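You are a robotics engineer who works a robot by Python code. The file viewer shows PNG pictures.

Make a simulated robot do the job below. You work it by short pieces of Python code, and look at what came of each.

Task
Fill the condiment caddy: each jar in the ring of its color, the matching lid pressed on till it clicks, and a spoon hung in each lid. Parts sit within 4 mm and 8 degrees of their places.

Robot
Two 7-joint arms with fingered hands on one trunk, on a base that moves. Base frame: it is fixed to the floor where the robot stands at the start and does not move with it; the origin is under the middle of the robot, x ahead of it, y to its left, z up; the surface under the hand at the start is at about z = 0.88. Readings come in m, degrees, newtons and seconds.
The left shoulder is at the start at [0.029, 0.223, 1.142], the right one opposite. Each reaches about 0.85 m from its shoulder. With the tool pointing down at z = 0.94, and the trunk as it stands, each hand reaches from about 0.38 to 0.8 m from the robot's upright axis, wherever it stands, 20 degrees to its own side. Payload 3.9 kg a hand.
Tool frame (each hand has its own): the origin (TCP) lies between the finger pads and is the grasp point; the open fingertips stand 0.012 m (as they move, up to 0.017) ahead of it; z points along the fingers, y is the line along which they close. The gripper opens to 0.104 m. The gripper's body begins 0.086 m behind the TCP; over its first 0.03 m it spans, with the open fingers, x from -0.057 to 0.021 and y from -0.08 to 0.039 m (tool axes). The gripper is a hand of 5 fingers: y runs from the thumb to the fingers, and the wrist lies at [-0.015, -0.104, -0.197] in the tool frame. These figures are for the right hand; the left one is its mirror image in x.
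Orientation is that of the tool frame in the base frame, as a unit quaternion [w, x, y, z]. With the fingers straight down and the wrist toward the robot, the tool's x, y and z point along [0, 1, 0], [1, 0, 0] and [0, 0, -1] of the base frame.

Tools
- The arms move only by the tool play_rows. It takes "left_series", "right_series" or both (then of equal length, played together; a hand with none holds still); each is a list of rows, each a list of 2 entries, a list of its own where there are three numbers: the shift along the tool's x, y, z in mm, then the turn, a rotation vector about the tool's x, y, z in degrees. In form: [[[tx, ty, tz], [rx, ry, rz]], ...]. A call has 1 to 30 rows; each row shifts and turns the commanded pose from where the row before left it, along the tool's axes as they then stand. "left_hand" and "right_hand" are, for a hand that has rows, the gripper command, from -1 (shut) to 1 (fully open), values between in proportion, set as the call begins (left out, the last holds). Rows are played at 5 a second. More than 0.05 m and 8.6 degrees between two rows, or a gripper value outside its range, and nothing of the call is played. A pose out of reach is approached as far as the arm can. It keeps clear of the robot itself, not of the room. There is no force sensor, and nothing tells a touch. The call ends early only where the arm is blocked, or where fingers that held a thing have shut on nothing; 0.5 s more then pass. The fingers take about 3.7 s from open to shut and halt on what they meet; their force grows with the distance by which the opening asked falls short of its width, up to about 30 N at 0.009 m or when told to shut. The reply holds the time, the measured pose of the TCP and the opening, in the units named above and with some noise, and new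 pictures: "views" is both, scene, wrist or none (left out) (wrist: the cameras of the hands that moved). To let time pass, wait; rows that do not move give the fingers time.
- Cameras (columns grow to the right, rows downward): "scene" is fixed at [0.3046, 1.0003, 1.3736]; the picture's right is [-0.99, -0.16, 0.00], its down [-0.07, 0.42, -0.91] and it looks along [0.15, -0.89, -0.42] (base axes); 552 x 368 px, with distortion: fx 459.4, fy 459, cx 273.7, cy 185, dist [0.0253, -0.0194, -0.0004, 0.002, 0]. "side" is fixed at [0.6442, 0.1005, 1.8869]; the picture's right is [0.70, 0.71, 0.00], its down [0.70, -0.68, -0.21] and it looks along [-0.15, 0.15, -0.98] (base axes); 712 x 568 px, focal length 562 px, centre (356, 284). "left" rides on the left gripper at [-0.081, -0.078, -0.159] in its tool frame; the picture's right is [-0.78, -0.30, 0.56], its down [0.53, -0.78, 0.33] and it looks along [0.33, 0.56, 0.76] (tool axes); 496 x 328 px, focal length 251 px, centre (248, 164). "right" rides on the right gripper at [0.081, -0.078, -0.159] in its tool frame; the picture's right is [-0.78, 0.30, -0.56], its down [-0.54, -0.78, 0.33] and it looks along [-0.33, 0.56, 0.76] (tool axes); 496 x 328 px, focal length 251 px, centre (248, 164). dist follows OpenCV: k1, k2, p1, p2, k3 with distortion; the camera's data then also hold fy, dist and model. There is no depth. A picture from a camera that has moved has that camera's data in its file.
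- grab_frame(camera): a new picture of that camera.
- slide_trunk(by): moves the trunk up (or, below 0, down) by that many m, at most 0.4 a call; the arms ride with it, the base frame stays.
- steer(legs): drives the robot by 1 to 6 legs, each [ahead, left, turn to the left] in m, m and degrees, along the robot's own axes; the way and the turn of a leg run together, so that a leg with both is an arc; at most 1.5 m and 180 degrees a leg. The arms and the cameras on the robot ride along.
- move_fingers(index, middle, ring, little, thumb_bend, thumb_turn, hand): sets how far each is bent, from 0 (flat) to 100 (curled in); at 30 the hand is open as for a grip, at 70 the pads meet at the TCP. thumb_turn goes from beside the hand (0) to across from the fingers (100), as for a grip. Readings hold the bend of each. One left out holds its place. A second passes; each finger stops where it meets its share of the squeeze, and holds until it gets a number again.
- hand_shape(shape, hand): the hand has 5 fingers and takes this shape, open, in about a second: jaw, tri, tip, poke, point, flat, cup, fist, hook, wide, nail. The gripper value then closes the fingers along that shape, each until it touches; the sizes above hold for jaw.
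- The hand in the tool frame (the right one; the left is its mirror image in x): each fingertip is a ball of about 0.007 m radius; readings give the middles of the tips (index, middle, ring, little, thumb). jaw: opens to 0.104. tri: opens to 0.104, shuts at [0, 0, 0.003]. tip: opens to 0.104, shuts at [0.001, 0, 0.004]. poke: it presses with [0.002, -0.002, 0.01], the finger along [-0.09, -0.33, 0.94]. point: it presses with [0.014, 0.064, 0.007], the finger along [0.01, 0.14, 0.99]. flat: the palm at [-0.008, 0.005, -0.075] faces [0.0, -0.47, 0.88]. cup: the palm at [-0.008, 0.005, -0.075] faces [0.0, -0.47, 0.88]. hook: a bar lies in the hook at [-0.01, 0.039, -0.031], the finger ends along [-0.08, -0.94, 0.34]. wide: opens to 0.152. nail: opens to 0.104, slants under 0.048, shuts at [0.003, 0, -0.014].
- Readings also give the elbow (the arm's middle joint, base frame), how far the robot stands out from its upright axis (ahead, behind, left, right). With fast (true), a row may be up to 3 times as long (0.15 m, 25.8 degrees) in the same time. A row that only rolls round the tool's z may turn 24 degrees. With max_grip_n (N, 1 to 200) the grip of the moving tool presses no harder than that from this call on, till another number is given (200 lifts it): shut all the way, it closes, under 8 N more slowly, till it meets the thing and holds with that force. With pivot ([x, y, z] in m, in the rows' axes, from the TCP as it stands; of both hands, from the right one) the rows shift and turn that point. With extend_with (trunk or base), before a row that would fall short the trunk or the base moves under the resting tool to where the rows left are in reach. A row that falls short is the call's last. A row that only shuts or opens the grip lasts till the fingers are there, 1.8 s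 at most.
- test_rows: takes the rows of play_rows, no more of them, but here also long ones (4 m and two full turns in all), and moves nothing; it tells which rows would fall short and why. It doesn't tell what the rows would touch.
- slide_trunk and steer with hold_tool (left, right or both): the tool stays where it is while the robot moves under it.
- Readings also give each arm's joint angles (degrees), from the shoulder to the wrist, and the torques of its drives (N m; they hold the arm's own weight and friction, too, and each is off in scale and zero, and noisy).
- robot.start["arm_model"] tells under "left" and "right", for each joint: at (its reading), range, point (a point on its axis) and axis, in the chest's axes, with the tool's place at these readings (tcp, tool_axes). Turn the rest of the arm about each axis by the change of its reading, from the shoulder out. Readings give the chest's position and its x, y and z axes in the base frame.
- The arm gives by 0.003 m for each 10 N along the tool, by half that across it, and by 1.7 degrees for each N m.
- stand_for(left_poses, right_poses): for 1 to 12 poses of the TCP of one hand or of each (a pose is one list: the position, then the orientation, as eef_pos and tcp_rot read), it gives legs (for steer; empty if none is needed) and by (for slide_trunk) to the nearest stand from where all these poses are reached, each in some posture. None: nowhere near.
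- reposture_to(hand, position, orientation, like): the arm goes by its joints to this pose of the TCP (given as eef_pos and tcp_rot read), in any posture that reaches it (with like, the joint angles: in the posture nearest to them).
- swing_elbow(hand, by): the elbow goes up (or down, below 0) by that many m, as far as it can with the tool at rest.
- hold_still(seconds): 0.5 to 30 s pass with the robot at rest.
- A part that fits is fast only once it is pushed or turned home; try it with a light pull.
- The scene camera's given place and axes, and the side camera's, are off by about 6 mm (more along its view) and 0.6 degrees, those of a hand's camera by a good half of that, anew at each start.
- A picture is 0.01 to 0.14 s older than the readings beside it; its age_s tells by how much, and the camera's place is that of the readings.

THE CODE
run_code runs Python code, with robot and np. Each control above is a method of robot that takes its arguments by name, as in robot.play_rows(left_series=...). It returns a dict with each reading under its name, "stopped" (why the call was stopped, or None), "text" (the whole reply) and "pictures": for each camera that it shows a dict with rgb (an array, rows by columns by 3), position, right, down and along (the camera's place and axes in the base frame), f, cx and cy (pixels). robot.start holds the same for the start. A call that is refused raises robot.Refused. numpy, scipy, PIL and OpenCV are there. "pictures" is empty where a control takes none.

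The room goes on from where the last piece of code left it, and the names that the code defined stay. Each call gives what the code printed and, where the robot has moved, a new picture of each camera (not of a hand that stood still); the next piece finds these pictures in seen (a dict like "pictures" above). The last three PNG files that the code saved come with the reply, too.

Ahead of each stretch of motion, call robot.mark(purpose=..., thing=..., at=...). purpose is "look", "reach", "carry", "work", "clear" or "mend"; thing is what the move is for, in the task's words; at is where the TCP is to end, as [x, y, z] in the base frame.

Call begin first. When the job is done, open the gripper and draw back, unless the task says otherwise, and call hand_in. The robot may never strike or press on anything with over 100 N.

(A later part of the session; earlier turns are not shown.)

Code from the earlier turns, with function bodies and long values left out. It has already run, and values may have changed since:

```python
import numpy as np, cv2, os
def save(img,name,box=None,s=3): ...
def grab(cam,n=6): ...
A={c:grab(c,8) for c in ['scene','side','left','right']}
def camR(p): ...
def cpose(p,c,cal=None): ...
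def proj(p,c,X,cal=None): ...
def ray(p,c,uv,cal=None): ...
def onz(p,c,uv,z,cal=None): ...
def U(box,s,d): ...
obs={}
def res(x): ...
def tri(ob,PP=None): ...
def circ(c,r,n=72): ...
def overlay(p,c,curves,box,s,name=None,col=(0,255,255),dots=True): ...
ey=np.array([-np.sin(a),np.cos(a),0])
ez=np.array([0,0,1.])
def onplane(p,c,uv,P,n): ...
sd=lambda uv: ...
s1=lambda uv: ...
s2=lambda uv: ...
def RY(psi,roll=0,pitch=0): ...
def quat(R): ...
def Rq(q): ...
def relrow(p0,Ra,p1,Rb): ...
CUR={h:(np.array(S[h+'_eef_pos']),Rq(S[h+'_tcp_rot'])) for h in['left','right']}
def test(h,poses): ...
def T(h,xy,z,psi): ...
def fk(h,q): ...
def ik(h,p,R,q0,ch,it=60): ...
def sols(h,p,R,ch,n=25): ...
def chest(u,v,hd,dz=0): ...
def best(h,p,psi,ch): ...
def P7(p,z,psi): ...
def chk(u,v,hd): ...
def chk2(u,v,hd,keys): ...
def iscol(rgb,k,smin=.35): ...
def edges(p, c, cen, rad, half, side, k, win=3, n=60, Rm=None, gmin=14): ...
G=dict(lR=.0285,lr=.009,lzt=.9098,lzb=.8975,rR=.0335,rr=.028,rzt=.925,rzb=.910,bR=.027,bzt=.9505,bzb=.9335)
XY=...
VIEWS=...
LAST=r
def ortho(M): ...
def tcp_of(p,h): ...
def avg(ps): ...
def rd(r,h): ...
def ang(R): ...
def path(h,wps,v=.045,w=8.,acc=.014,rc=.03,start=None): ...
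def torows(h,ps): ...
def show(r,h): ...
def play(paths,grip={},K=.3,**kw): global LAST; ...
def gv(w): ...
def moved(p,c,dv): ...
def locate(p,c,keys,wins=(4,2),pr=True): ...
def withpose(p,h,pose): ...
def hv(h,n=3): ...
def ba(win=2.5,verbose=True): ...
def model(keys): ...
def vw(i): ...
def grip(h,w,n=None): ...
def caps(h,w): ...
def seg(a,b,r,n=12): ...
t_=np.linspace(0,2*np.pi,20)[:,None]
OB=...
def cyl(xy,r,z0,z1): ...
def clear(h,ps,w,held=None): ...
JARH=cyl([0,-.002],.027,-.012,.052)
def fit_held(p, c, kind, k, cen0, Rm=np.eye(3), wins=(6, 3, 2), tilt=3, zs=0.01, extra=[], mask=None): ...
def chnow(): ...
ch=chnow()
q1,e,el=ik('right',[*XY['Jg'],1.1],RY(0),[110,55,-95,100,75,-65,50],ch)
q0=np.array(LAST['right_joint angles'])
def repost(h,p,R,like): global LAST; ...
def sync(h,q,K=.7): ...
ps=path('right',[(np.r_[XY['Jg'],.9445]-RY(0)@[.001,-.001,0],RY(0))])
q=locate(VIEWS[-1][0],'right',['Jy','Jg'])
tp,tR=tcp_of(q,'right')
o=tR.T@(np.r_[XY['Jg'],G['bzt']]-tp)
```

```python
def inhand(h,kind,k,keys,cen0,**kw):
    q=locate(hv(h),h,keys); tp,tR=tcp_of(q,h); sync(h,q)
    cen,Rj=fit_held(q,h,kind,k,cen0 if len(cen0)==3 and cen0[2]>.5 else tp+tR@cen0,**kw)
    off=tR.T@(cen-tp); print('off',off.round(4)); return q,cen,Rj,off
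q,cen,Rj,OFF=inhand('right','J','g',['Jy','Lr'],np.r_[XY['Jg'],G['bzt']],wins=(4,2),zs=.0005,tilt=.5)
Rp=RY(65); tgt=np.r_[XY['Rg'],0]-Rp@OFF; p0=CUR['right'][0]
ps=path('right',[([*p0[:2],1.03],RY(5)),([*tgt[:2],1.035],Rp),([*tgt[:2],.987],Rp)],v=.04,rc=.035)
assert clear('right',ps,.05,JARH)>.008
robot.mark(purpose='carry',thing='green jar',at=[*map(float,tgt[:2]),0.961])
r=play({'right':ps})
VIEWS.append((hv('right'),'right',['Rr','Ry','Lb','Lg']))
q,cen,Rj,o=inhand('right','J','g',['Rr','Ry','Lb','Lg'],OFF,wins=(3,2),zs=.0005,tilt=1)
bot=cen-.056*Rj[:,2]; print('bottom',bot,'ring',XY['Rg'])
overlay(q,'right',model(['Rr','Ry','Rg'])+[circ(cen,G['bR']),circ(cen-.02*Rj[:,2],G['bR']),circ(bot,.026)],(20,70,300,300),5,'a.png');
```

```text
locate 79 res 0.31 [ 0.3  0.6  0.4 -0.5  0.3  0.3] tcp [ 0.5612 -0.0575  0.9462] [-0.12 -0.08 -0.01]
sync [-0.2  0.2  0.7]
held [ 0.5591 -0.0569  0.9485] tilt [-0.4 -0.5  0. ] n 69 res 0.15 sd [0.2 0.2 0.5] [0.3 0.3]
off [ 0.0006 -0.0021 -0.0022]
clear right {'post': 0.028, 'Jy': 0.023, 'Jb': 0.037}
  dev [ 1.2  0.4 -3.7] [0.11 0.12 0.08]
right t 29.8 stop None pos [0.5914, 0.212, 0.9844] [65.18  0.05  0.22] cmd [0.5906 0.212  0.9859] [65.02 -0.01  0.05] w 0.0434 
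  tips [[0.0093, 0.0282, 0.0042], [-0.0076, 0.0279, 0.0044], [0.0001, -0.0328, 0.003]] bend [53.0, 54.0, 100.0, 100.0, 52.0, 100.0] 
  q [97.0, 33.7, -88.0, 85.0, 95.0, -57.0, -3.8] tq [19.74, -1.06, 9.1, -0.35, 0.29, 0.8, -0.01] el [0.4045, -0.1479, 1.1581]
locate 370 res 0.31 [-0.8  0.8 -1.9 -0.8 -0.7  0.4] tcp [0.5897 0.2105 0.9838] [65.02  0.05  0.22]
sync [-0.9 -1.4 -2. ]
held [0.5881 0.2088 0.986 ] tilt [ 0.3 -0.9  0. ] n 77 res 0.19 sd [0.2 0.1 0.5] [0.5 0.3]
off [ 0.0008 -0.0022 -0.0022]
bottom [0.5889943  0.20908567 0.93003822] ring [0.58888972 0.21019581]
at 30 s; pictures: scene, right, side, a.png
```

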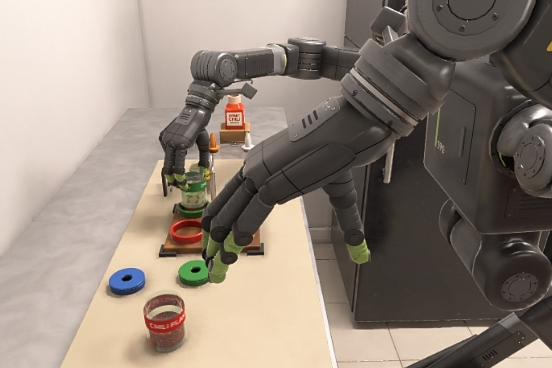

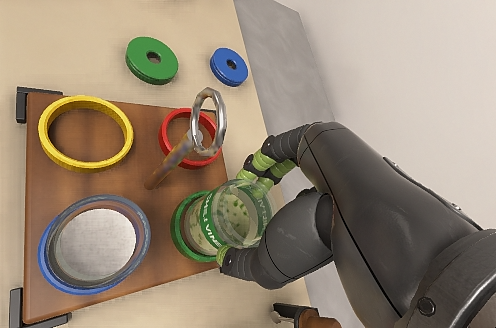

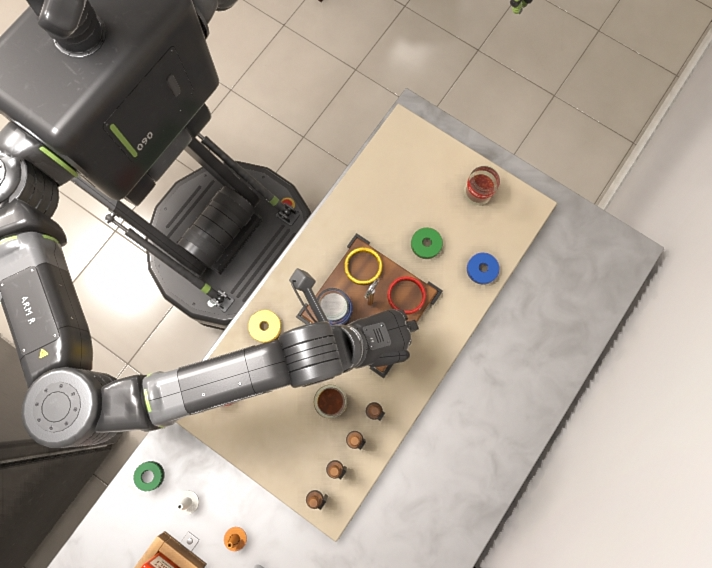

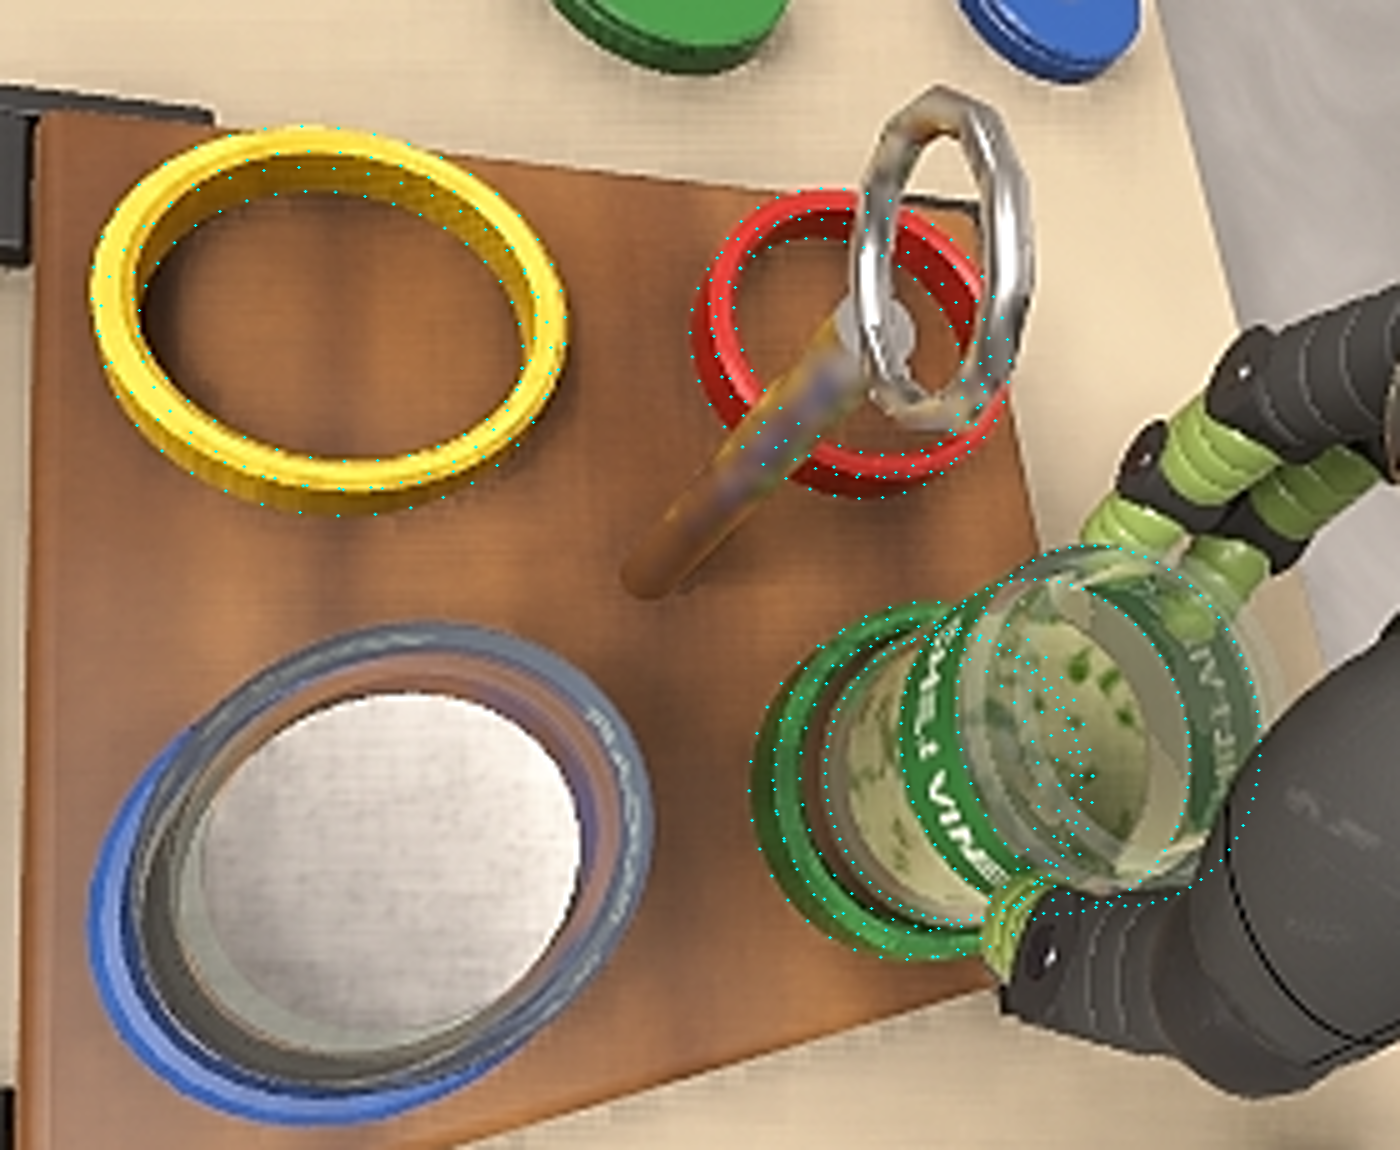

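```python
p0,Rc=CUR['right']; d=np.array([.0004,.0012,0])
r=play({'right':path('right',[(p0+d-.004*ez,Rc),(p0+d-.0228*ez,Rc)],v=.008,acc=.004,rc=.002)})
q,cen,Rj,o=inhand('right','J','g',['Rr','Ry','Lb','Lg'],OFF,wins=(3,2),zs=.002,tilt=1,extra=[(grab('scene',3),'scene')])
save(grab('scene',3)['rgb'],'a.png',(150,150,250,250),8)
```

```text
dev [0.9 0.5 1.2] [0.17 0.07 0.05]
right t 31.3 stop None pos [0.5912, 0.2112, 0.9636] [65.18 -0.06  0.25] cmd [0.5907 0.2123 0.962 ] [65.04 -0.02  0.17] w 0.043 
  tips [[0.0086, 0.0285, 0.0038], [-0.0076, 0.0279, 0.0044], [-0.0007, -0.0317, 0.003]] bend [53.0, 54.0, 100.0, 100.0, 53.0, 100.0] 
  q [94.9, 33.8, -88.5, 85.3, 93.3, -55.2, -3.7] tq [18.52, -1.08, 8.57, -0.19, 0.25, 0.74, -0.03] el [0.404, -0.1468, 1.1482]
locate 352 res 0.28 [-0.9  0.3 -1.5 -0.4 -0.5 -0.2] tcp [0.5897 0.2117 0.9632] [65.09 -0.04  0.28]
sync [-1.  -0.6  1.2]
held [0.5888 0.2104 0.9645] tilt [ 0.1 -0.4  0. ] n 139 res 0.31 sd [0.2 0.1 0.3] [0.5 0.3]
off [ 0.0002 -0.0015 -0.0012]
at 31 s; pictures: scene, right, side, a.png
```

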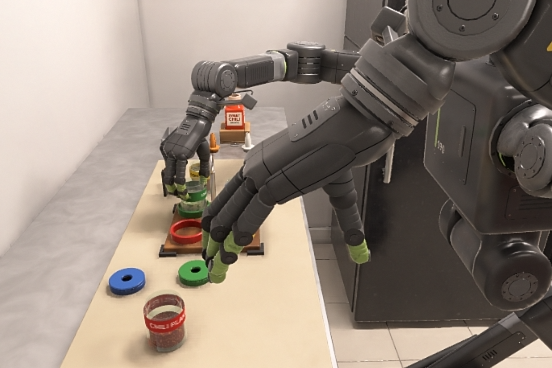

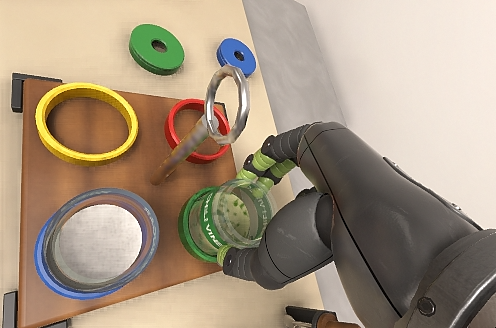

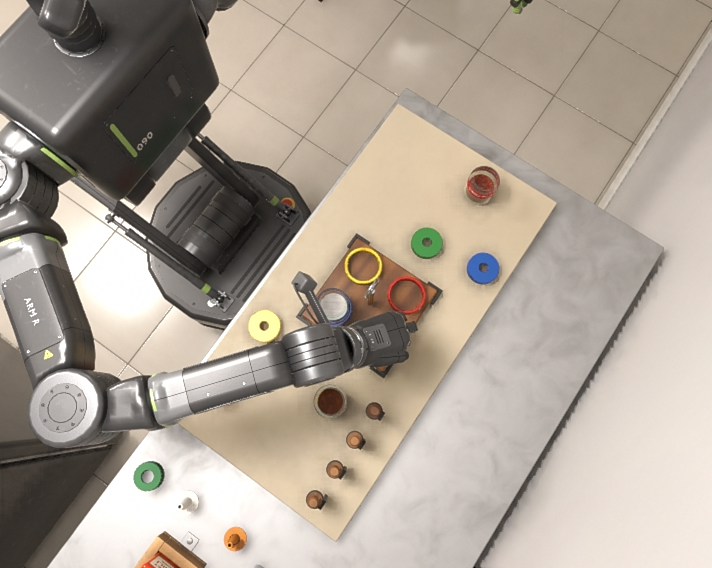

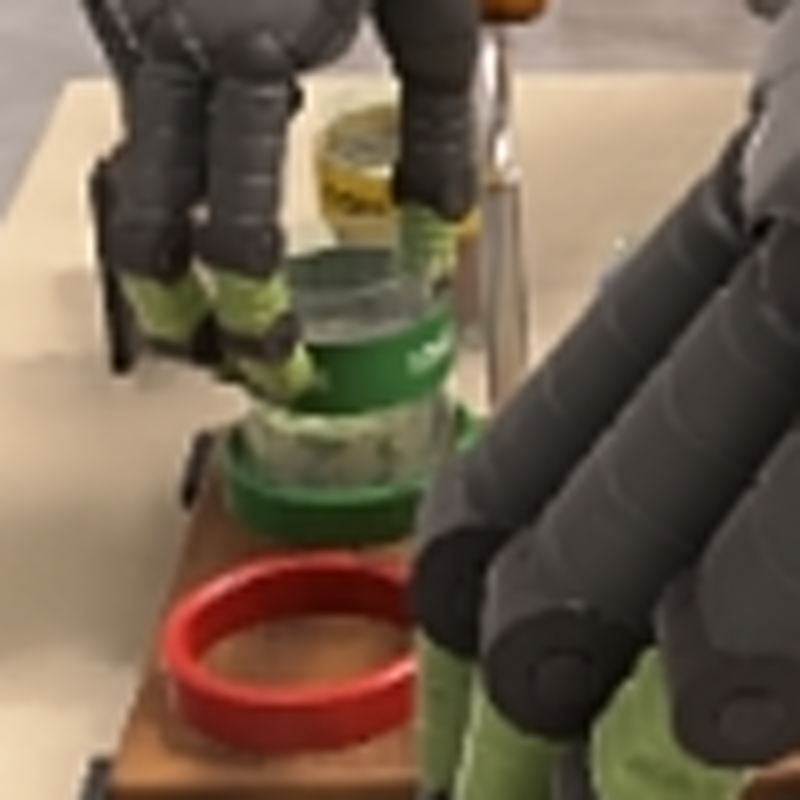

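```python
robot.mark(purpose='clear',thing='green jar',at=[.62,-.14,1.08])
p0,Rc=CUR['right']
ps=[CUR['right']]*4+path('right',[(p0+.085*ez,Rc),([.62,-.14,1.08],RY(0))],rc=.04)
assert clear('right',ps,.075)>.005
play({'right':ps},{'right':gv(.076)})
OB['Jg']=cyl(XY['Rg'],.027,.91,.972)
VIEWS.append((hv('right'),'right',['Jy','Lr']))
robot.mark(purpose='reach',thing='red jar',at=[*map(float,XY['Jr']),0.945])
LAST=robot.hand_shape(shape='tri',hand='left')
ch=chnow(); q1,e,el=ik('left',[*XY['Jr'],1.06],RY(-10),[105,50,-95,100,75,-65,30],ch); print(q1.round(),e,el); q0=np.array(LAST['left_joint angles'])
for t in np.linspace(0,1,7):
    x,Q,pts,_=fk('left',q0+t*(q1-q0)); print((ch[0]+ch[1]@x).round(2))
```

```text
clear right {'post': 0.033, 'Jb': 0.036}
  dev [ 1.8  2.4 -0.4] [ 0.04 -0.11  0.21]
right t 37.0 stop None pos [0.6223, -0.1378, 1.08] [ 0.16 -0.08  0.08] cmd [ 0.6206 -0.1393  1.0799] [ 0.06 -0.03  0.01] w 0.0784 
  tips [[0.0095, 0.0446, 0.0054], [-0.0084, 0.0446, 0.0047], [-0.0007, -0.0465, 0.0036]] bend [41.0, 40.0, 95.0, 96.0, 40.0, 99.0] 
  q [115.3, 69.1, -93.6, 93.7, 77.5, -75.5, 35.6] tq [12.57, -5.08, 8.05, -0.5, -0.33, 0.68, 0.06] el [0.2741, -0.3064, 1.1914]
[109.  57. -90.  93.  88. -66.  18.] 4.139870826241344e-05 [0.15181226 0.69155404 1.1940407 ]
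[0.34 0.68 1.15]
[0.34 0.7  1.12]
[0.37 0.69 1.08]
[0.41 0.66 1.05]
[0.46 0.61 1.04]
[0.5  0.57 1.04]
[0.52 0.54 1.06]
at 38 s; pictures: scene, right, side
```

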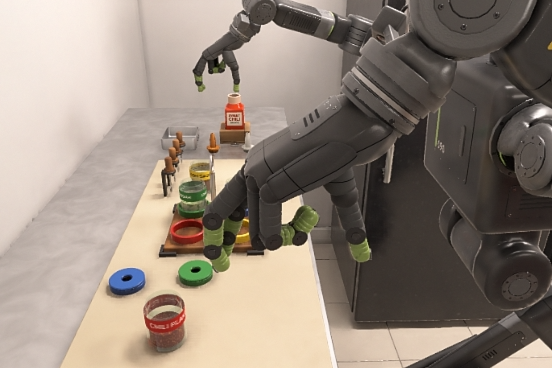

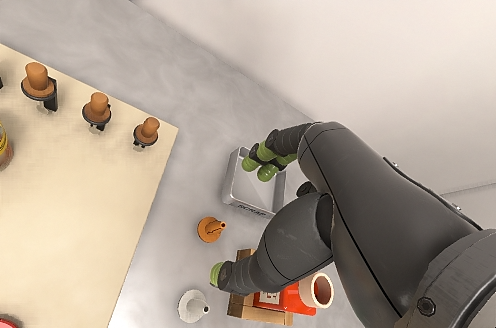

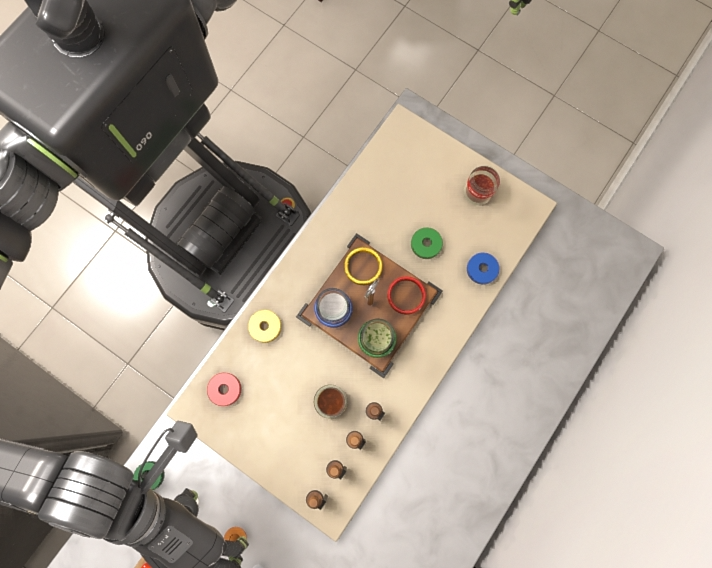

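```python
SP1=VIEWS.pop()[0]
repost('left',[*XY['Jr'],1.06],RY(-10),q1)
VIEWS.append((hv('left'),'left',['Jr','Lb','Lg','Rr','Ry']))
ba(4,False);ba(2); sync('left',vw(-1))
```

```text
dev [-0.5 -0.7 -0.1]
left t 42.2 stop None pos [0.5248, 0.5416, 1.0594] [-9.82  0.31 -0.19] cmd [0.5247 0.5421 1.06  ] [-10.   0.   0.] w 0.1018 
  tips [[-0.0083, 0.0579, 0.0031], [0.0084, 0.0595, 0.0042], [0.0001, -0.06, 0.0012]] bend [31.0, 30.0, 95.0, 96.0, 30.0, 97.0] 
  q [105.5, 56.4, -85.9, 93.4, 86.2, -68.3, 18.7] tq [19.18, -2.12, 6.95, -0.85, -0.16, 0.55, -0.06] el [0.1557, 0.6936, 1.1852]
scene [ 0.   2.5 -4.3] [-1.    0.59  0.16] [1.6 1.8 1.9]
side [ 3.  -2.8  2.9] [-0.    0.07 -0.26] [2.7 3.1 2. ]
left [-0.   0.2  1.7] [ 0.05 -0.17 -0.27] [1.2 1.1 1.5]
right [ 0.8 -1.1 -1.2] [ 0.17 -0.31 -0.08] [1.1 0.9 1.4]
bias [-0.06 -0.14 -0.13 -0.14] {'lR': 0.0283, 'lr': 0.0082, 'lzt': 0.9058, 'lzb': 0.8931, 'rR': 0.0329, 'rr': 0.0281, 'rzt': 0.9233, 'rzb': 0.9099, 'bR': 0.0269, 'bzt': 0.9487, 'bzb': 0.9282} sd z 0.0018 sd xy [0.0008 0.0007]
{'Lr': [0.4667, -0.0366], 'Lg': [0.5278, 0.401], 'Lb': [0.6318, 0.4397], 'Ly': [0.4344, 0.0869], 'Rr': [0.5715, 0.3019], 'Rg': [0.5888, 0.2117], 'Rb': [0.4984, 0.1943], 'Ry': [0.4811, 0.2846], 'Jr': [0.5243, 0.5436], 'Jg': [0.5602, -0.0559], 'Jb': [0.4026, 0.3621], 'Jy': [0.6105, 0.0812]}
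[('scene', 554, 0.27), ('side', 532, 0.37), ('left', 442, 0.2), ('right', 517, 0.33), ('left', 105, 0.18), ('right', 343, 0.21), ('scene', 39, 0.27), ('right', 168, 0.19), ('right', 149, 0.21), ('right', 251, 0.34), ('right', 364, 0.37), ('right', 88, 0.41), ('right', 60, 0.19), ('right', 268, 0.21), ('left', 183, 0.26)]
dv [0.  0.  0.6 0.7 0.5 0.6 0.  0.4 0.8 0.4 0.6 0.5 0.4 0.8 0.5]
sync [-0.9 -0.3 -0. ]
at 42 s; pictures: scene, left, side
```

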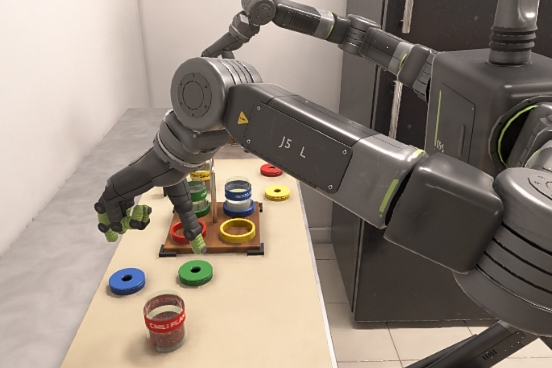

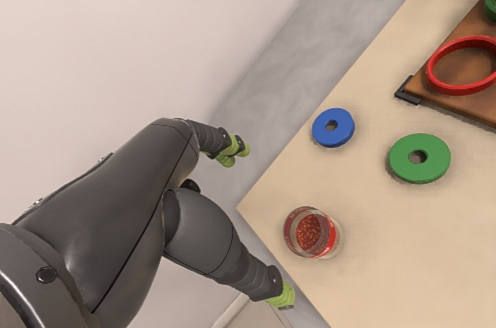

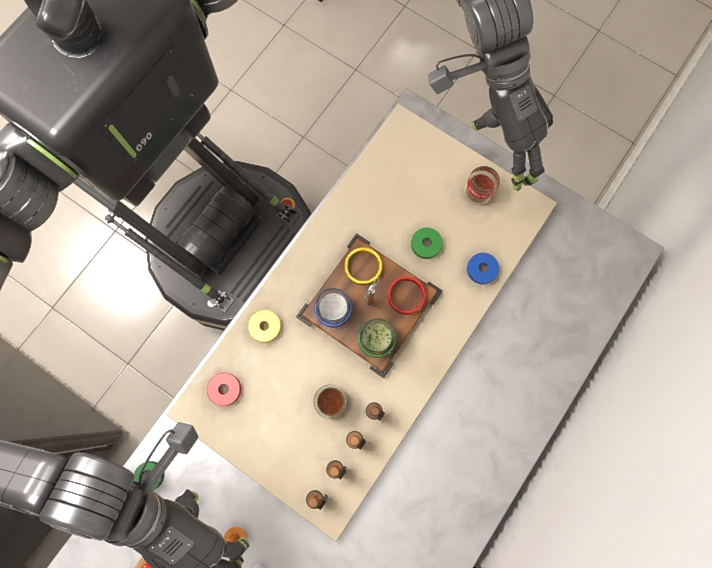

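```python
OB.pop('Jr')
ps=path('left',[(np.r_[XY['Jr'],.9455]-RY(-10)@[0,-.0015,0],RY(-10))]); clear('left',ps,.08)
play({'left':ps},{'left':gv(.072)})
VIEWS.append((hv('left'),'left',['Jr','Lb','Lg']))
q=locate(VIEWS[-1][0],'left',['Jr','Lb','Lg']); tp,tR=tcp_of(q,'left'); o=tR.T@(np.r_[XY['Jr'],G['bzt']]-tp); print(o)
assert np.linalg.norm(o[:2])<.004
r=grip('left',0,15); assert .04<r['left_grip_width']<.056
q,cen,Rj,OFF=inhand('left','J','r',['Lb','Lg'],np.r_[XY['Jr'],G['bzt']],wins=(5,3,2),zs=.0005,tilt=.5)
assert np.linalg.norm(OFF[:2])<.006
Rp=RY(-43); tgt=np.r_[XY['Rr'],0]-Rp@OFF; p0=CUR['left'][0]
ps=path('left',[([*p0[:2],1.005],RY(-12)),([*tgt[:2],1.015],Rp),([*tgt[:2],.987],Rp)],v=.04,rc=.035)
assert clear('left',ps,.05,JARH)>.008
robot.mark(purpose='carry',thing='red jar',at=[*map(float,tgt[:2]),0.962])
r=play({'left':ps})
VIEWS.append((hv('left'),'left',['Ry','Rb','Ly']))
q,cen,Rj,o=inhand('left','J','r',['Ry','Ly'],OFF,wins=(3,2),zs=.0005,tilt=1)
bot=cen-.056*Rj[:,2]; print('bottom',bot,'ring',XY['Rr'])
overlay(q,'left',model(['Rr','Ry','Rg','Rb'])+[circ(cen,G['bR']),circ(cen-.02*Rj[:,2],G['bR']),circ(bot,.026)],(196,70,476,300),5,'a.png');
```

```text
clear left {}
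  dev [-1.   0.5  0.2] [ 0.06 -0.15 -0.24]
left t 43.8 stop None pos [0.5254, 0.5443, 0.9455] [-10.3   -0.07   0.09] cmd [0.5255 0.5435 0.9456] [-10.07  -0.04   0.03] w 0.0734 
  tips [[-0.0091, 0.0427, 0.0036], [0.0089, 0.0429, 0.0032], [0.0001, -0.044, 0.0032]] bend [42.0, 42.0, 95.0, 96.0, 42.0, 99.0] 
  q [94.8, 58.8, -91.1, 97.0, 77.6, -54.6, 21.6] tq [18.41, -0.34, 6.52, -0.08, -0.28, 0.53, 0.1] el [0.1455, 0.7007, 1.1466]
locate 184 res 0.29 [-0.6 -0.3 -0.9 -0.4  0.8  0. ] tcp [0.5245 0.5437 0.9467] [-10.25  -0.06   0.03]
[-0.00010177 -0.00014434 -0.00207931]
  dev [-0.8  0.4  0.2] [ 0.03 -0.11 -0.17]
left t 45.7 stop None pos [0.5253, 0.5443, 0.9455] [-10.3   -0.07   0.09] cmd [0.5252 0.5436 0.9456] [-10.12  -0.07   0.04] w 0.0457 
  tips [[-0.0088, 0.0274, 0.0043], [0.009, 0.0289, 0.0044], [-0.0003, -0.0336, 0.0033]] bend [54.0, 54.0, 98.0, 99.0, 53.0, 100.0] 
  q [94.8, 58.8, -91.1, 97.0, 77.6, -54.6, 21.6] tq [19.0, -0.55, 6.99, -0.76, -0.25, 0.54, 0.02] el [0.1455, 0.7007, 1.1466]
locate 137 res 0.33 [-0.5 -0.1 -1.1 -0.3  0.4 -0.3] tcp [0.5241 0.5438 0.9467] [-10.22  -0.1    0.03]
sync [-1.1  0.2  1.1]
held [0.5232 0.5441 0.9486] tilt [ 0.1 -0.8  0. ] n 78 res 0.19 sd [0.2 0.2 0.5] [0.3 0.3]
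off [ 0.0002 -0.0009 -0.0019]
clear left {'post': 0.034, 'Jg': 0.029}
  dev [ 2.2 -2.7  1.1] [0.08 0.03 0.15]
left t 48.6 stop None pos [0.5759, 0.298, 0.9877] [-42.97   0.11   0.05] cmd [0.5727 0.3004 0.9873] [-42.95   0.02   0.01] w 0.045 
  tips [[-0.0088, 0.0274, 0.0043], [0.0086, 0.0282, 0.0045], [-0.0003, -0.0336, 0.0033]] bend [54.0, 54.0, 100.0, 100.0, 54.0, 100.0] 
  q [96.6, 27.0, -86.5, 83.5, 89.7, -58.1, 3.7] tq [23.97, 0.03, 6.97, -0.38, -0.05, 0.7, 0.08] el [0.2834, 0.5867, 1.1623]
locate 116 res 0.29 [ 0.5  0.2 -0.1 -0.1  0.1  0. ] tcp [0.5737 0.2985 0.9879] [-42.85   0.09   0.04]
sync [ 1.  -1.8  0.5]
held [0.573  0.2995 0.9897] tilt [-1.2 -0.6  0. ] n 67 res 0.29 sd [0.2 0.1 0.5] [0.4 0.4]
off [ 0.0002 -0.0012 -0.0019]
bottom [0.57354073 0.2983304  0.93376078] ring [0.57148361 0.30193955]
at 49 s; pictures: scene, left, side, a.png
```

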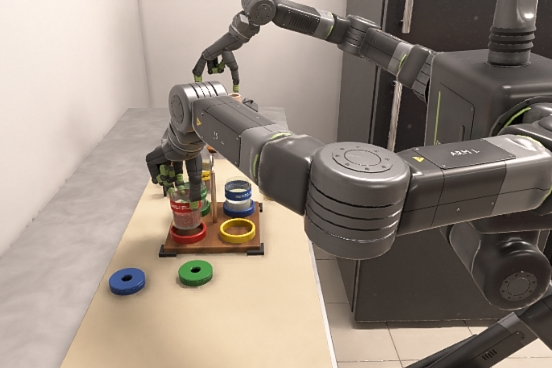

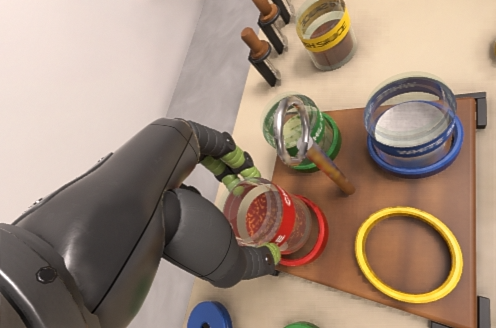

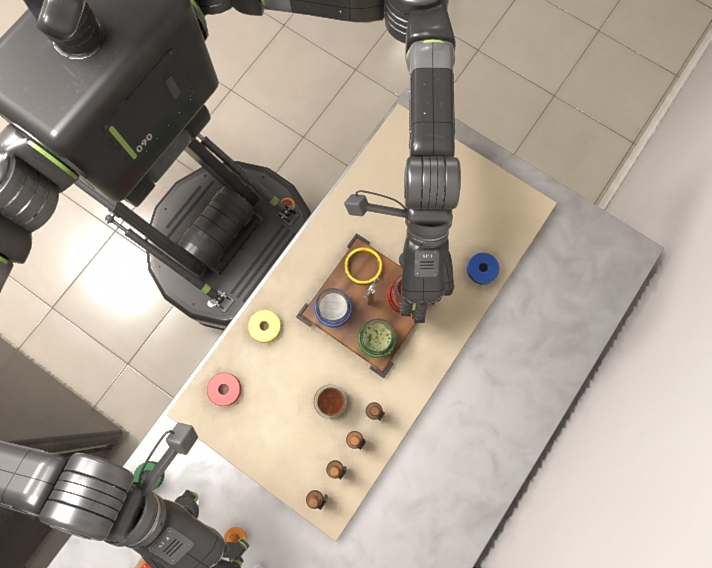

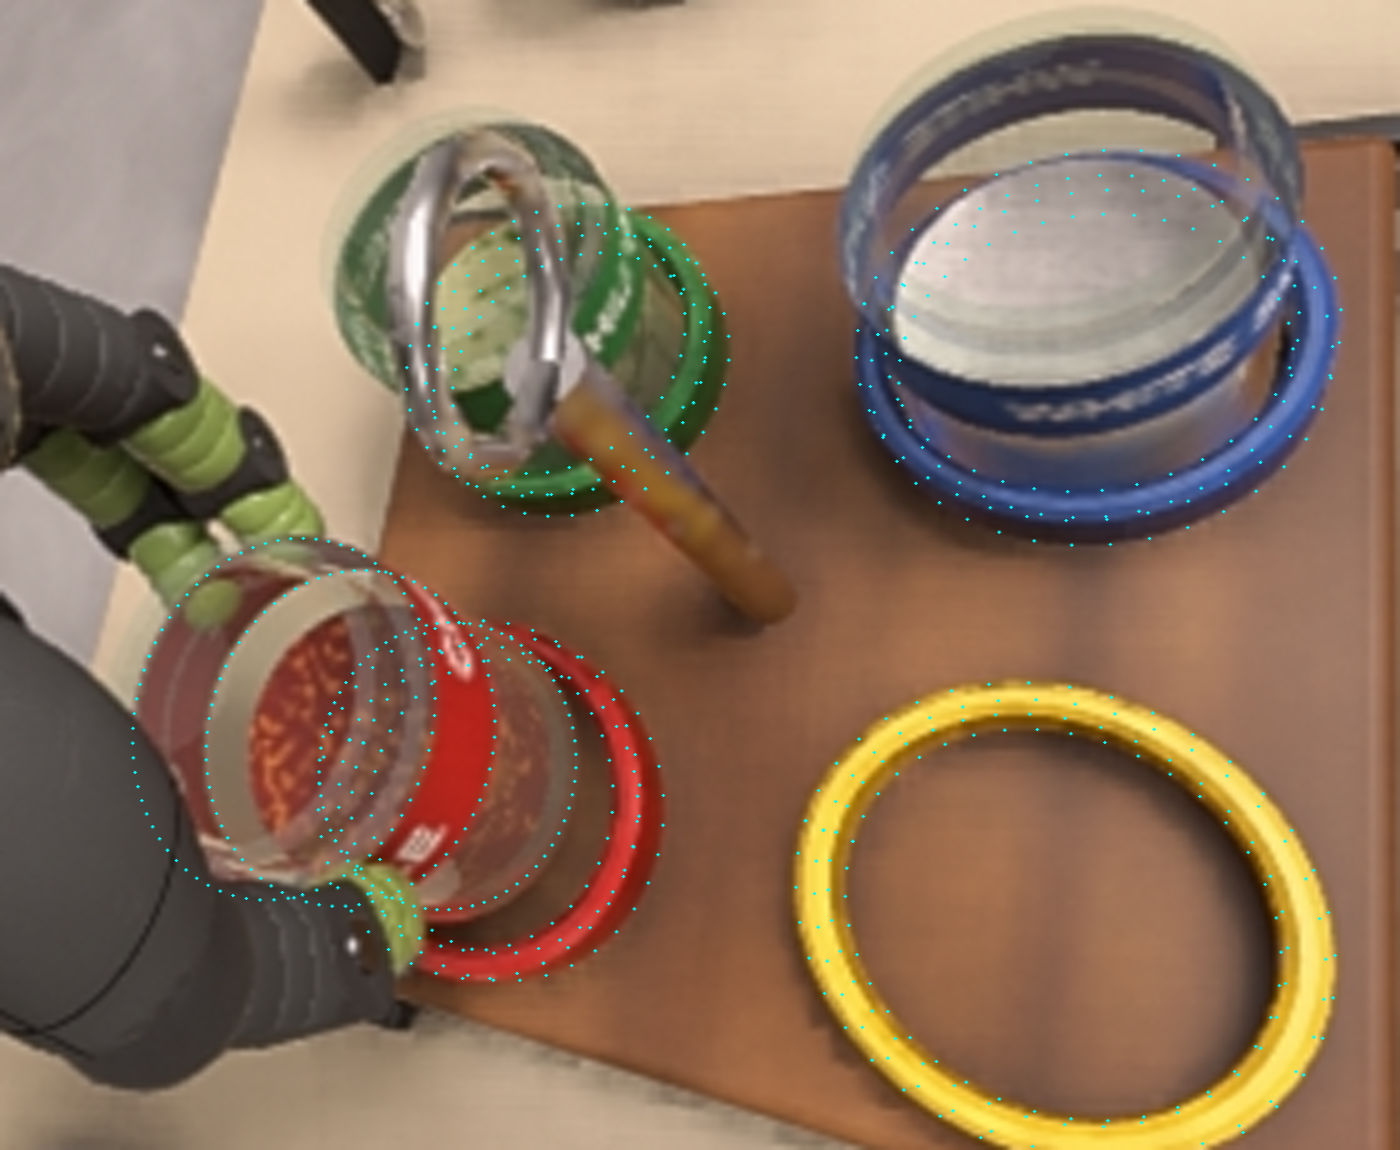

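```python
VIEWS[-1]=(VIEWS[-1][0],'left',['Ry','Jy','Lb','Lg'])
p0,Rc=CUR['left']; d=np.array([-.0016,.0023,0])
r=play({'left':path('left',[(p0+d-.006*ez,Rc),(p0+d-.0252*ez,Rc)],v=.008,acc=.004,rc=.002)})
q,cen,Rj,o=inhand('left','J','r',['Ry','Jy'],OFF,wins=(3,2),zs=.002,tilt=1,extra=[(grab('scene',3),'scene')])
save(grab('scene',3)['rgb'],'a.png',(150,150,270,270),8)
```

```text
dev [-0.1  1.4 -0.5] [ 0.01 -0.11 -0.01]
left t 50.4 stop None pos [0.5723, 0.303, 0.9614] [-42.97  -0.05   0.11] cmd [0.5718 0.3018 0.9624] [-42.91   0.03   0.05] w 0.045 
  tips [[-0.0088, 0.0274, 0.0043], [0.0086, 0.0282, 0.0045], [-0.0003, -0.0336, 0.0033]] bend [54.0, 54.0, 100.0, 100.0, 54.0, 100.0] 
  q [94.0, 27.9, -87.2, 84.5, 87.6, -56.0, 3.8] tq [23.25, -0.55, 7.3, -0.07, -0.04, 0.57, 0.03] el [0.2809, 0.5881, 1.145]
locate 149 res 0.22 [ 0.  -0.3 -0.2  0.4 -0.3 -0.1] tcp [0.5717 0.3023 0.9623] [-42.92  -0.08   0.11]
sync [-0.1  0.6 -0. ]
held [0.5706 0.3036 0.9649] tilt [-0.8 -0.8  0. ] n 117 res 0.39 sd [0.2 0.2 0.2] [0.6 0.5]
off [ 0.0002 -0.0017 -0.0026]
at 50 s; pictures: scene, left, side, a.png
```

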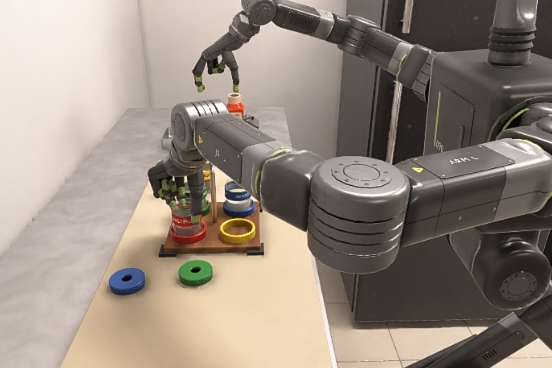

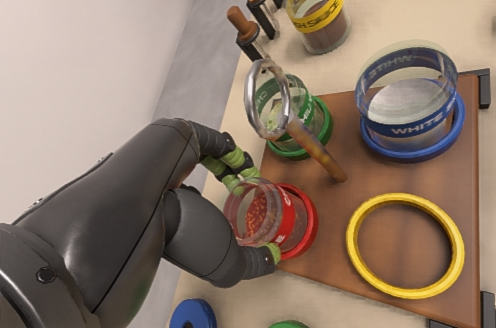

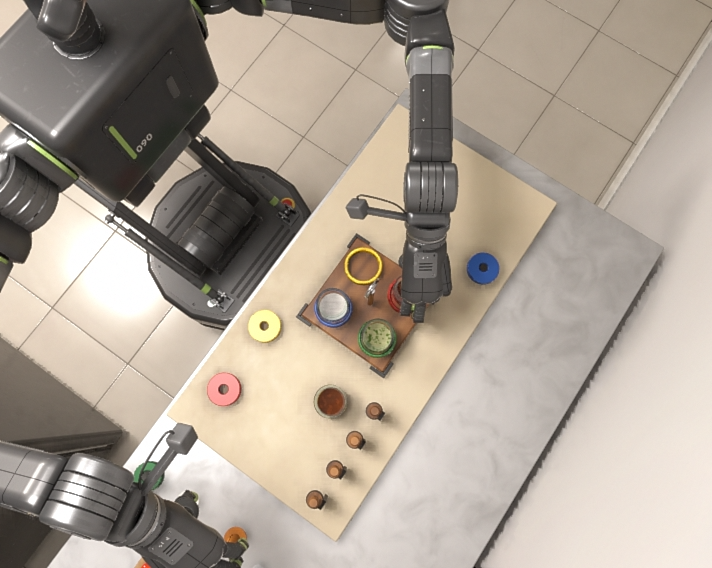

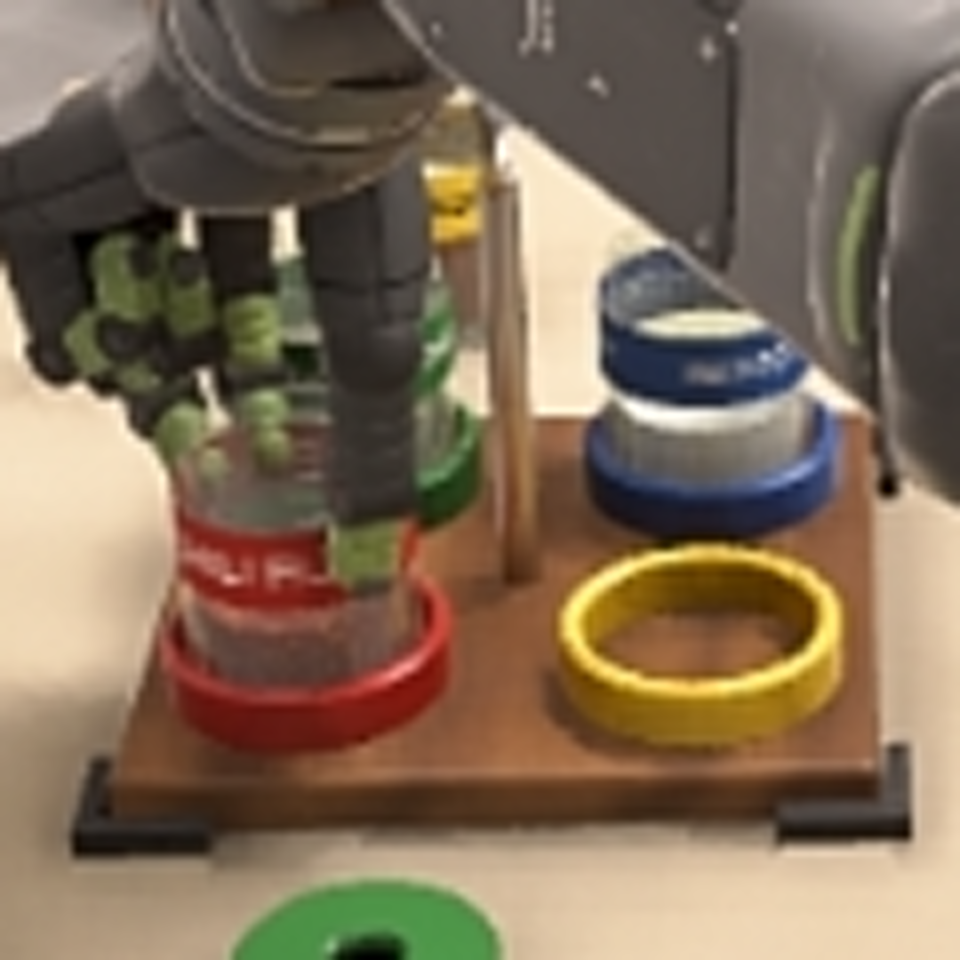

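```python
v9,v11,v12=vw(9),vw(11),vw(12)
def spoon(xy,zt=.986,zf=.958,rk=.007,rf=.012):
    return [circ([*xy,zt],rk-.001,16),circ([*xy,zf],rk,16),circ([*xy,zf],rf,24)]
ob={'1':[(v9,(230+493/8,55+160/8)),(v11,(95,70))],'2':[(v9,(230+730/8,55+243/8)),(v11,(144.5,94))],'3':[(v9,(230+928/8,55+308/8)),(v11,(185.5,114.5)),(v12,(250,29))],'4':[(v9,(230+1095/8,55+364/8)),(v11,(221.5,132.5)),(v12,(297,65))]}
SPN={}
for i in'1234':
    X,e=tri([(p,'right',uv) for p,uv in ob[i]]+[(A['side'],'side',obs['side']['s'+i]),(A['scene'],'scene',obs['scene']['s'+i])]); SPN[i]=X; print(i,X.round(4),e)
cur=sum([spoon(SPN[i][:2],.9855) for i in'1234'],[])
overlay(v12,'right',cur,(140,0,320,120),7,'a.png'); overlay(v11,'right',cur,(70,55,240,165),7,'b.png')
for i in'1234': OB['s'+i]=np.r_[seg([*SPN[i][:2],.9],[*SPN[i][:2],.98],.0075),cyl(SPN[i][:2],.015,.95,.959)]
post=np.r_[np.mean([XY['R'+k] for k in'rgby'],0),0]
OB['post']=np.r_[seg(post+.91*ez,post+1.02*ez,.005),np.c_[post+1.036*ez+.017*(np.cos(t_)*ey+np.sin(t_)*ez),np.full(20,.003)]]
OB.pop('Jy')
def clear1(h,pose,w):
    sv=CUR[h]; CUR[h]=pose; d=clear(h,[pose],w); CUR[h]=sv; return d
for roll in(0,8):
  for psi in(-35,-45,-55,-65,-75):
    print(psi,roll,RY(psi,roll)[2,0].round(2),best('left',[*XY['Jy'],.95],psi,ch)[1].round(),end=' '); clear1('left',(np.r_[XY['Jy'],.949],RY(psi,roll)),.072)
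```

```text
1 [0.6708 0.1219 0.9847] [np.float64(0.6), np.float64(1.5), np.float64(1.2), np.float64(0.4)]
2 [0.6813 0.0678 0.9849] [np.float64(0.3), np.float64(0.8), np.float64(0.7), np.float64(0.7)]
3 [0.6914 0.0148 0.9849] [np.float64(0.3), np.float64(0.7), np.float64(0.8), np.float64(1.0), np.float64(0.9)]
4 [ 0.7012 -0.0384  0.9852] [np.float64(0.5), np.float64(0.7), np.float64(1.4), np.float64(1.4), np.float64(1.1)]
-35 0 0.0 [ 92.  -9. -85.  55.  72. -58.  22.] clear left {'s1': 0.005, 's2': 0.006, 's3': 0.033}
-45 0 0.0 [ 96.  -9. -94.  52.  90. -51.   7.] clear left {'s1': 0.009, 's2': 0.012, 's3': 0.033}
-55 0 0.0 [ 95. -10. -92.  46.  99. -53. -11.] clear left {'s1': 0.014, 's2': 0.012, 's3': 0.033}
-65 0 0.0 [ 94. -13. -90.  39. 107. -57. -29.] clear left {'s1': 0.016, 's2': 0.006, 's3': 0.037}
-75 0 0.0 [ 93. -18. -87.  25. 113. -64. -48.] clear left {'s1': 0.017, 's2': 0.004}
-35 8 0.14 [ 92.  -9. -85.  55.  72. -58.  22.] clear left {'s1': 0.012, 's2': 0.007, 's3': 0.034}
-45 8 0.14 [ 96.  -9. -94.  52.  90. -51.   7.] clear left {'s1': 0.016, 's2': 0.013, 's3': 0.034}
-55 8 0.14 [ 95. -10. -92.  46.  99. -53. -11.] clear left {'s1': 0.022, 's2': 0.015, 's3': 0.035}
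-65 8 0.14 [ 94. -13. -90.  39. 107. -57. -29.] clear left {'s1': 0.024, 's2': 0.012, 's3': 0.038}
-75 8 0.14 [ 93. -18. -87.  25. 113. -64. -48.] clear left {'s1': 0.025, 's2': 0.011}
at 50 s; pictures: a.png, b.png
```

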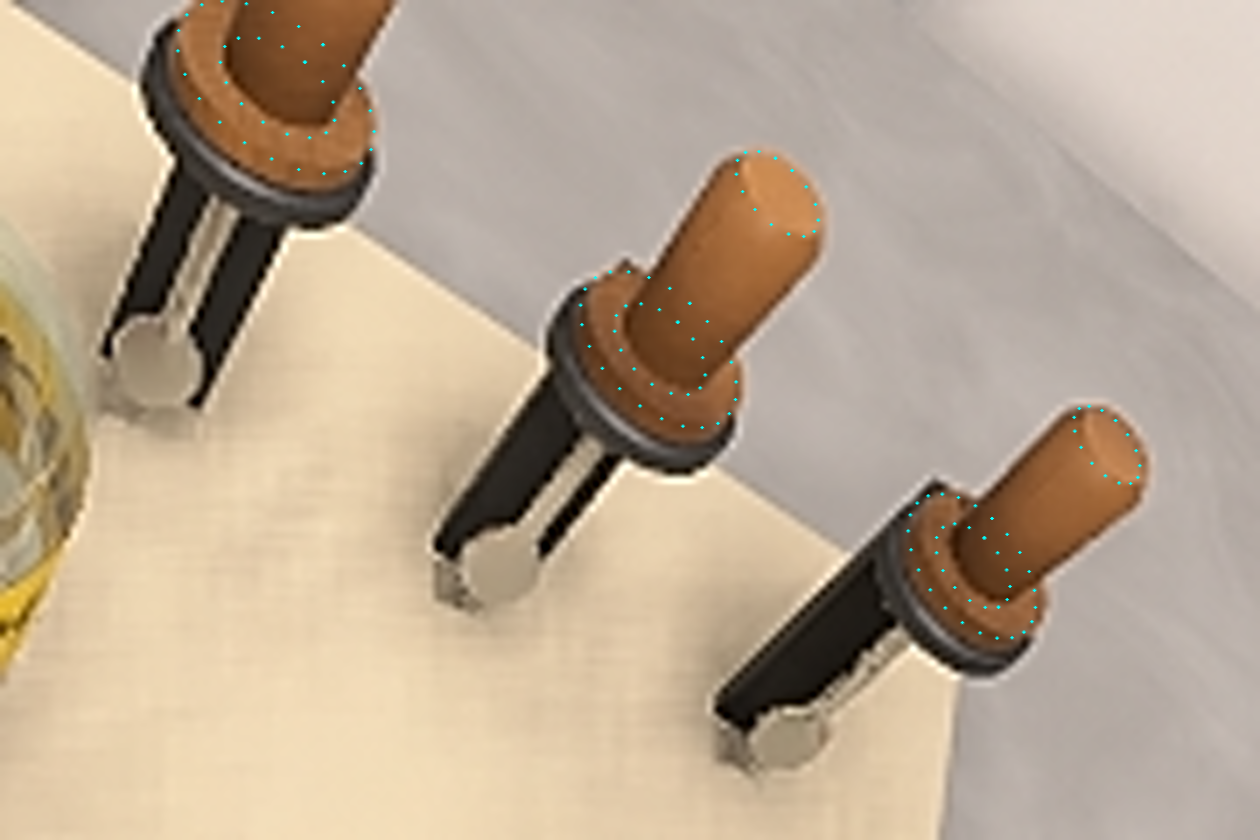

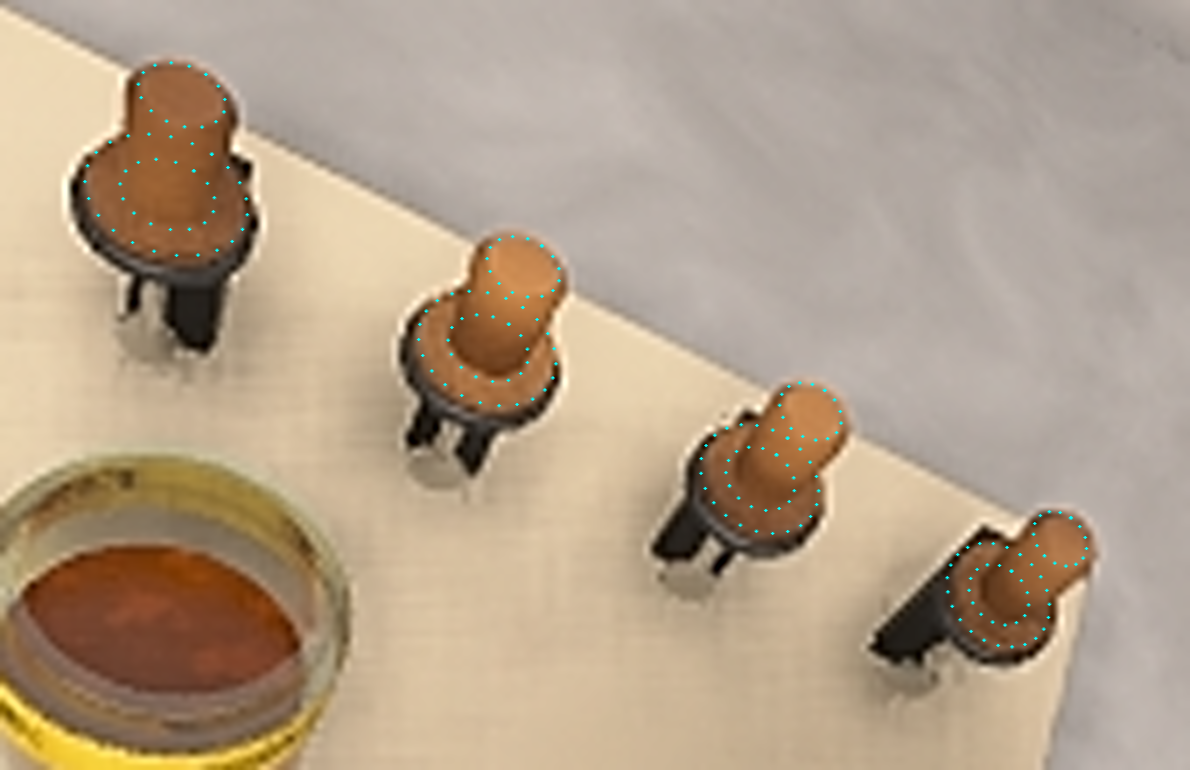

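```python
p0,Rc=CUR['left']; Ry_=RY(-52); tg=np.r_[XY['Jy'],0]-Ry_@[0,-.001,0]
robot.mark(purpose='clear',thing='red jar',at=list(map(float,p0)))
grip('left',.072)
robot.mark(purpose='reach',thing='yellow jar',at=[*map(float,tg[:2]),.949])
ps=path('left',[([p0[0]+.003,p0[1],1.085],Rc),([.605,.13,1.095],Ry_),([*tg[:2],1.05],Ry_),([*tg[:2],1.01],Ry_)],rc=.03)
assert clear('left',ps,.075)>.008
play({'left':ps})
OB['Jr']=cyl(XY['Rr'],.027,.91,.972)
VIEWS.append((hv('left'),'left',['Jy','Ly','Lr']))
q=locate(VIEWS[-1][0],'left',['Jy','Ly','Lr']); sync('left',q)
```

```text
dev [-0.   0.6 -0.5] [ 0.02 -0.01  0.  ]
left t 52.1 stop None pos [0.5723, 0.303, 0.9613] [-42.97  -0.05   0.11] cmd [0.5717 0.3023 0.9622] [-42.91  -0.02   0.09] w 0.0726 
  tips [[-0.0092, 0.0434, 0.0039], [0.0086, 0.0434, 0.0038], [0.0004, -0.0441, 0.0028]] bend [42.0, 42.0, 96.0, 96.0, 42.0, 99.0] 
  q [94.0, 27.9, -87.2, 84.5, 87.6, -56.0, 3.8] tq [23.33, -0.47, 6.47, -0.08, -0.04, 0.59, 0.09] el [0.2809, 0.5881, 1.145]
clear left {'post': 0.03, 's2': 0.032, 'Jg': 0.018}
  dev [-1.8 -1.3  0.9] [-0.14  0.2   0.1 ]
left t 55.7 stop None pos [0.6096, 0.0797, 1.0114] [-51.93   0.07  -0.22] cmd [0.6106 0.08   1.0103] [-51.97   0.01  -0.07] w 0.0726 
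  tips [[-0.0092, 0.0434, 0.0039], [0.0086, 0.0434, 0.0038], [0.0004, -0.0441, 0.0028]] bend [42.0, 42.0, 95.0, 96.0, 42.0, 99.0] 
  q [100.2, -10.5, -87.7, 46.8, 97.6, -58.3, -5.6] tq [24.43, 0.85, 5.04, -0.82, 0.09, 0.51, -0.05] el [0.3355, 0.3816, 1.1817]
locate 98 res 0.35 [ 0.1  0.1 -0.4 -0.5 -0.2 -0.5] tcp [0.609  0.0795 1.0111] [-51.82   0.04  -0.24]
sync [-1.6 -0.5  0.9]
at 56 s; pictures: scene, left, side
```

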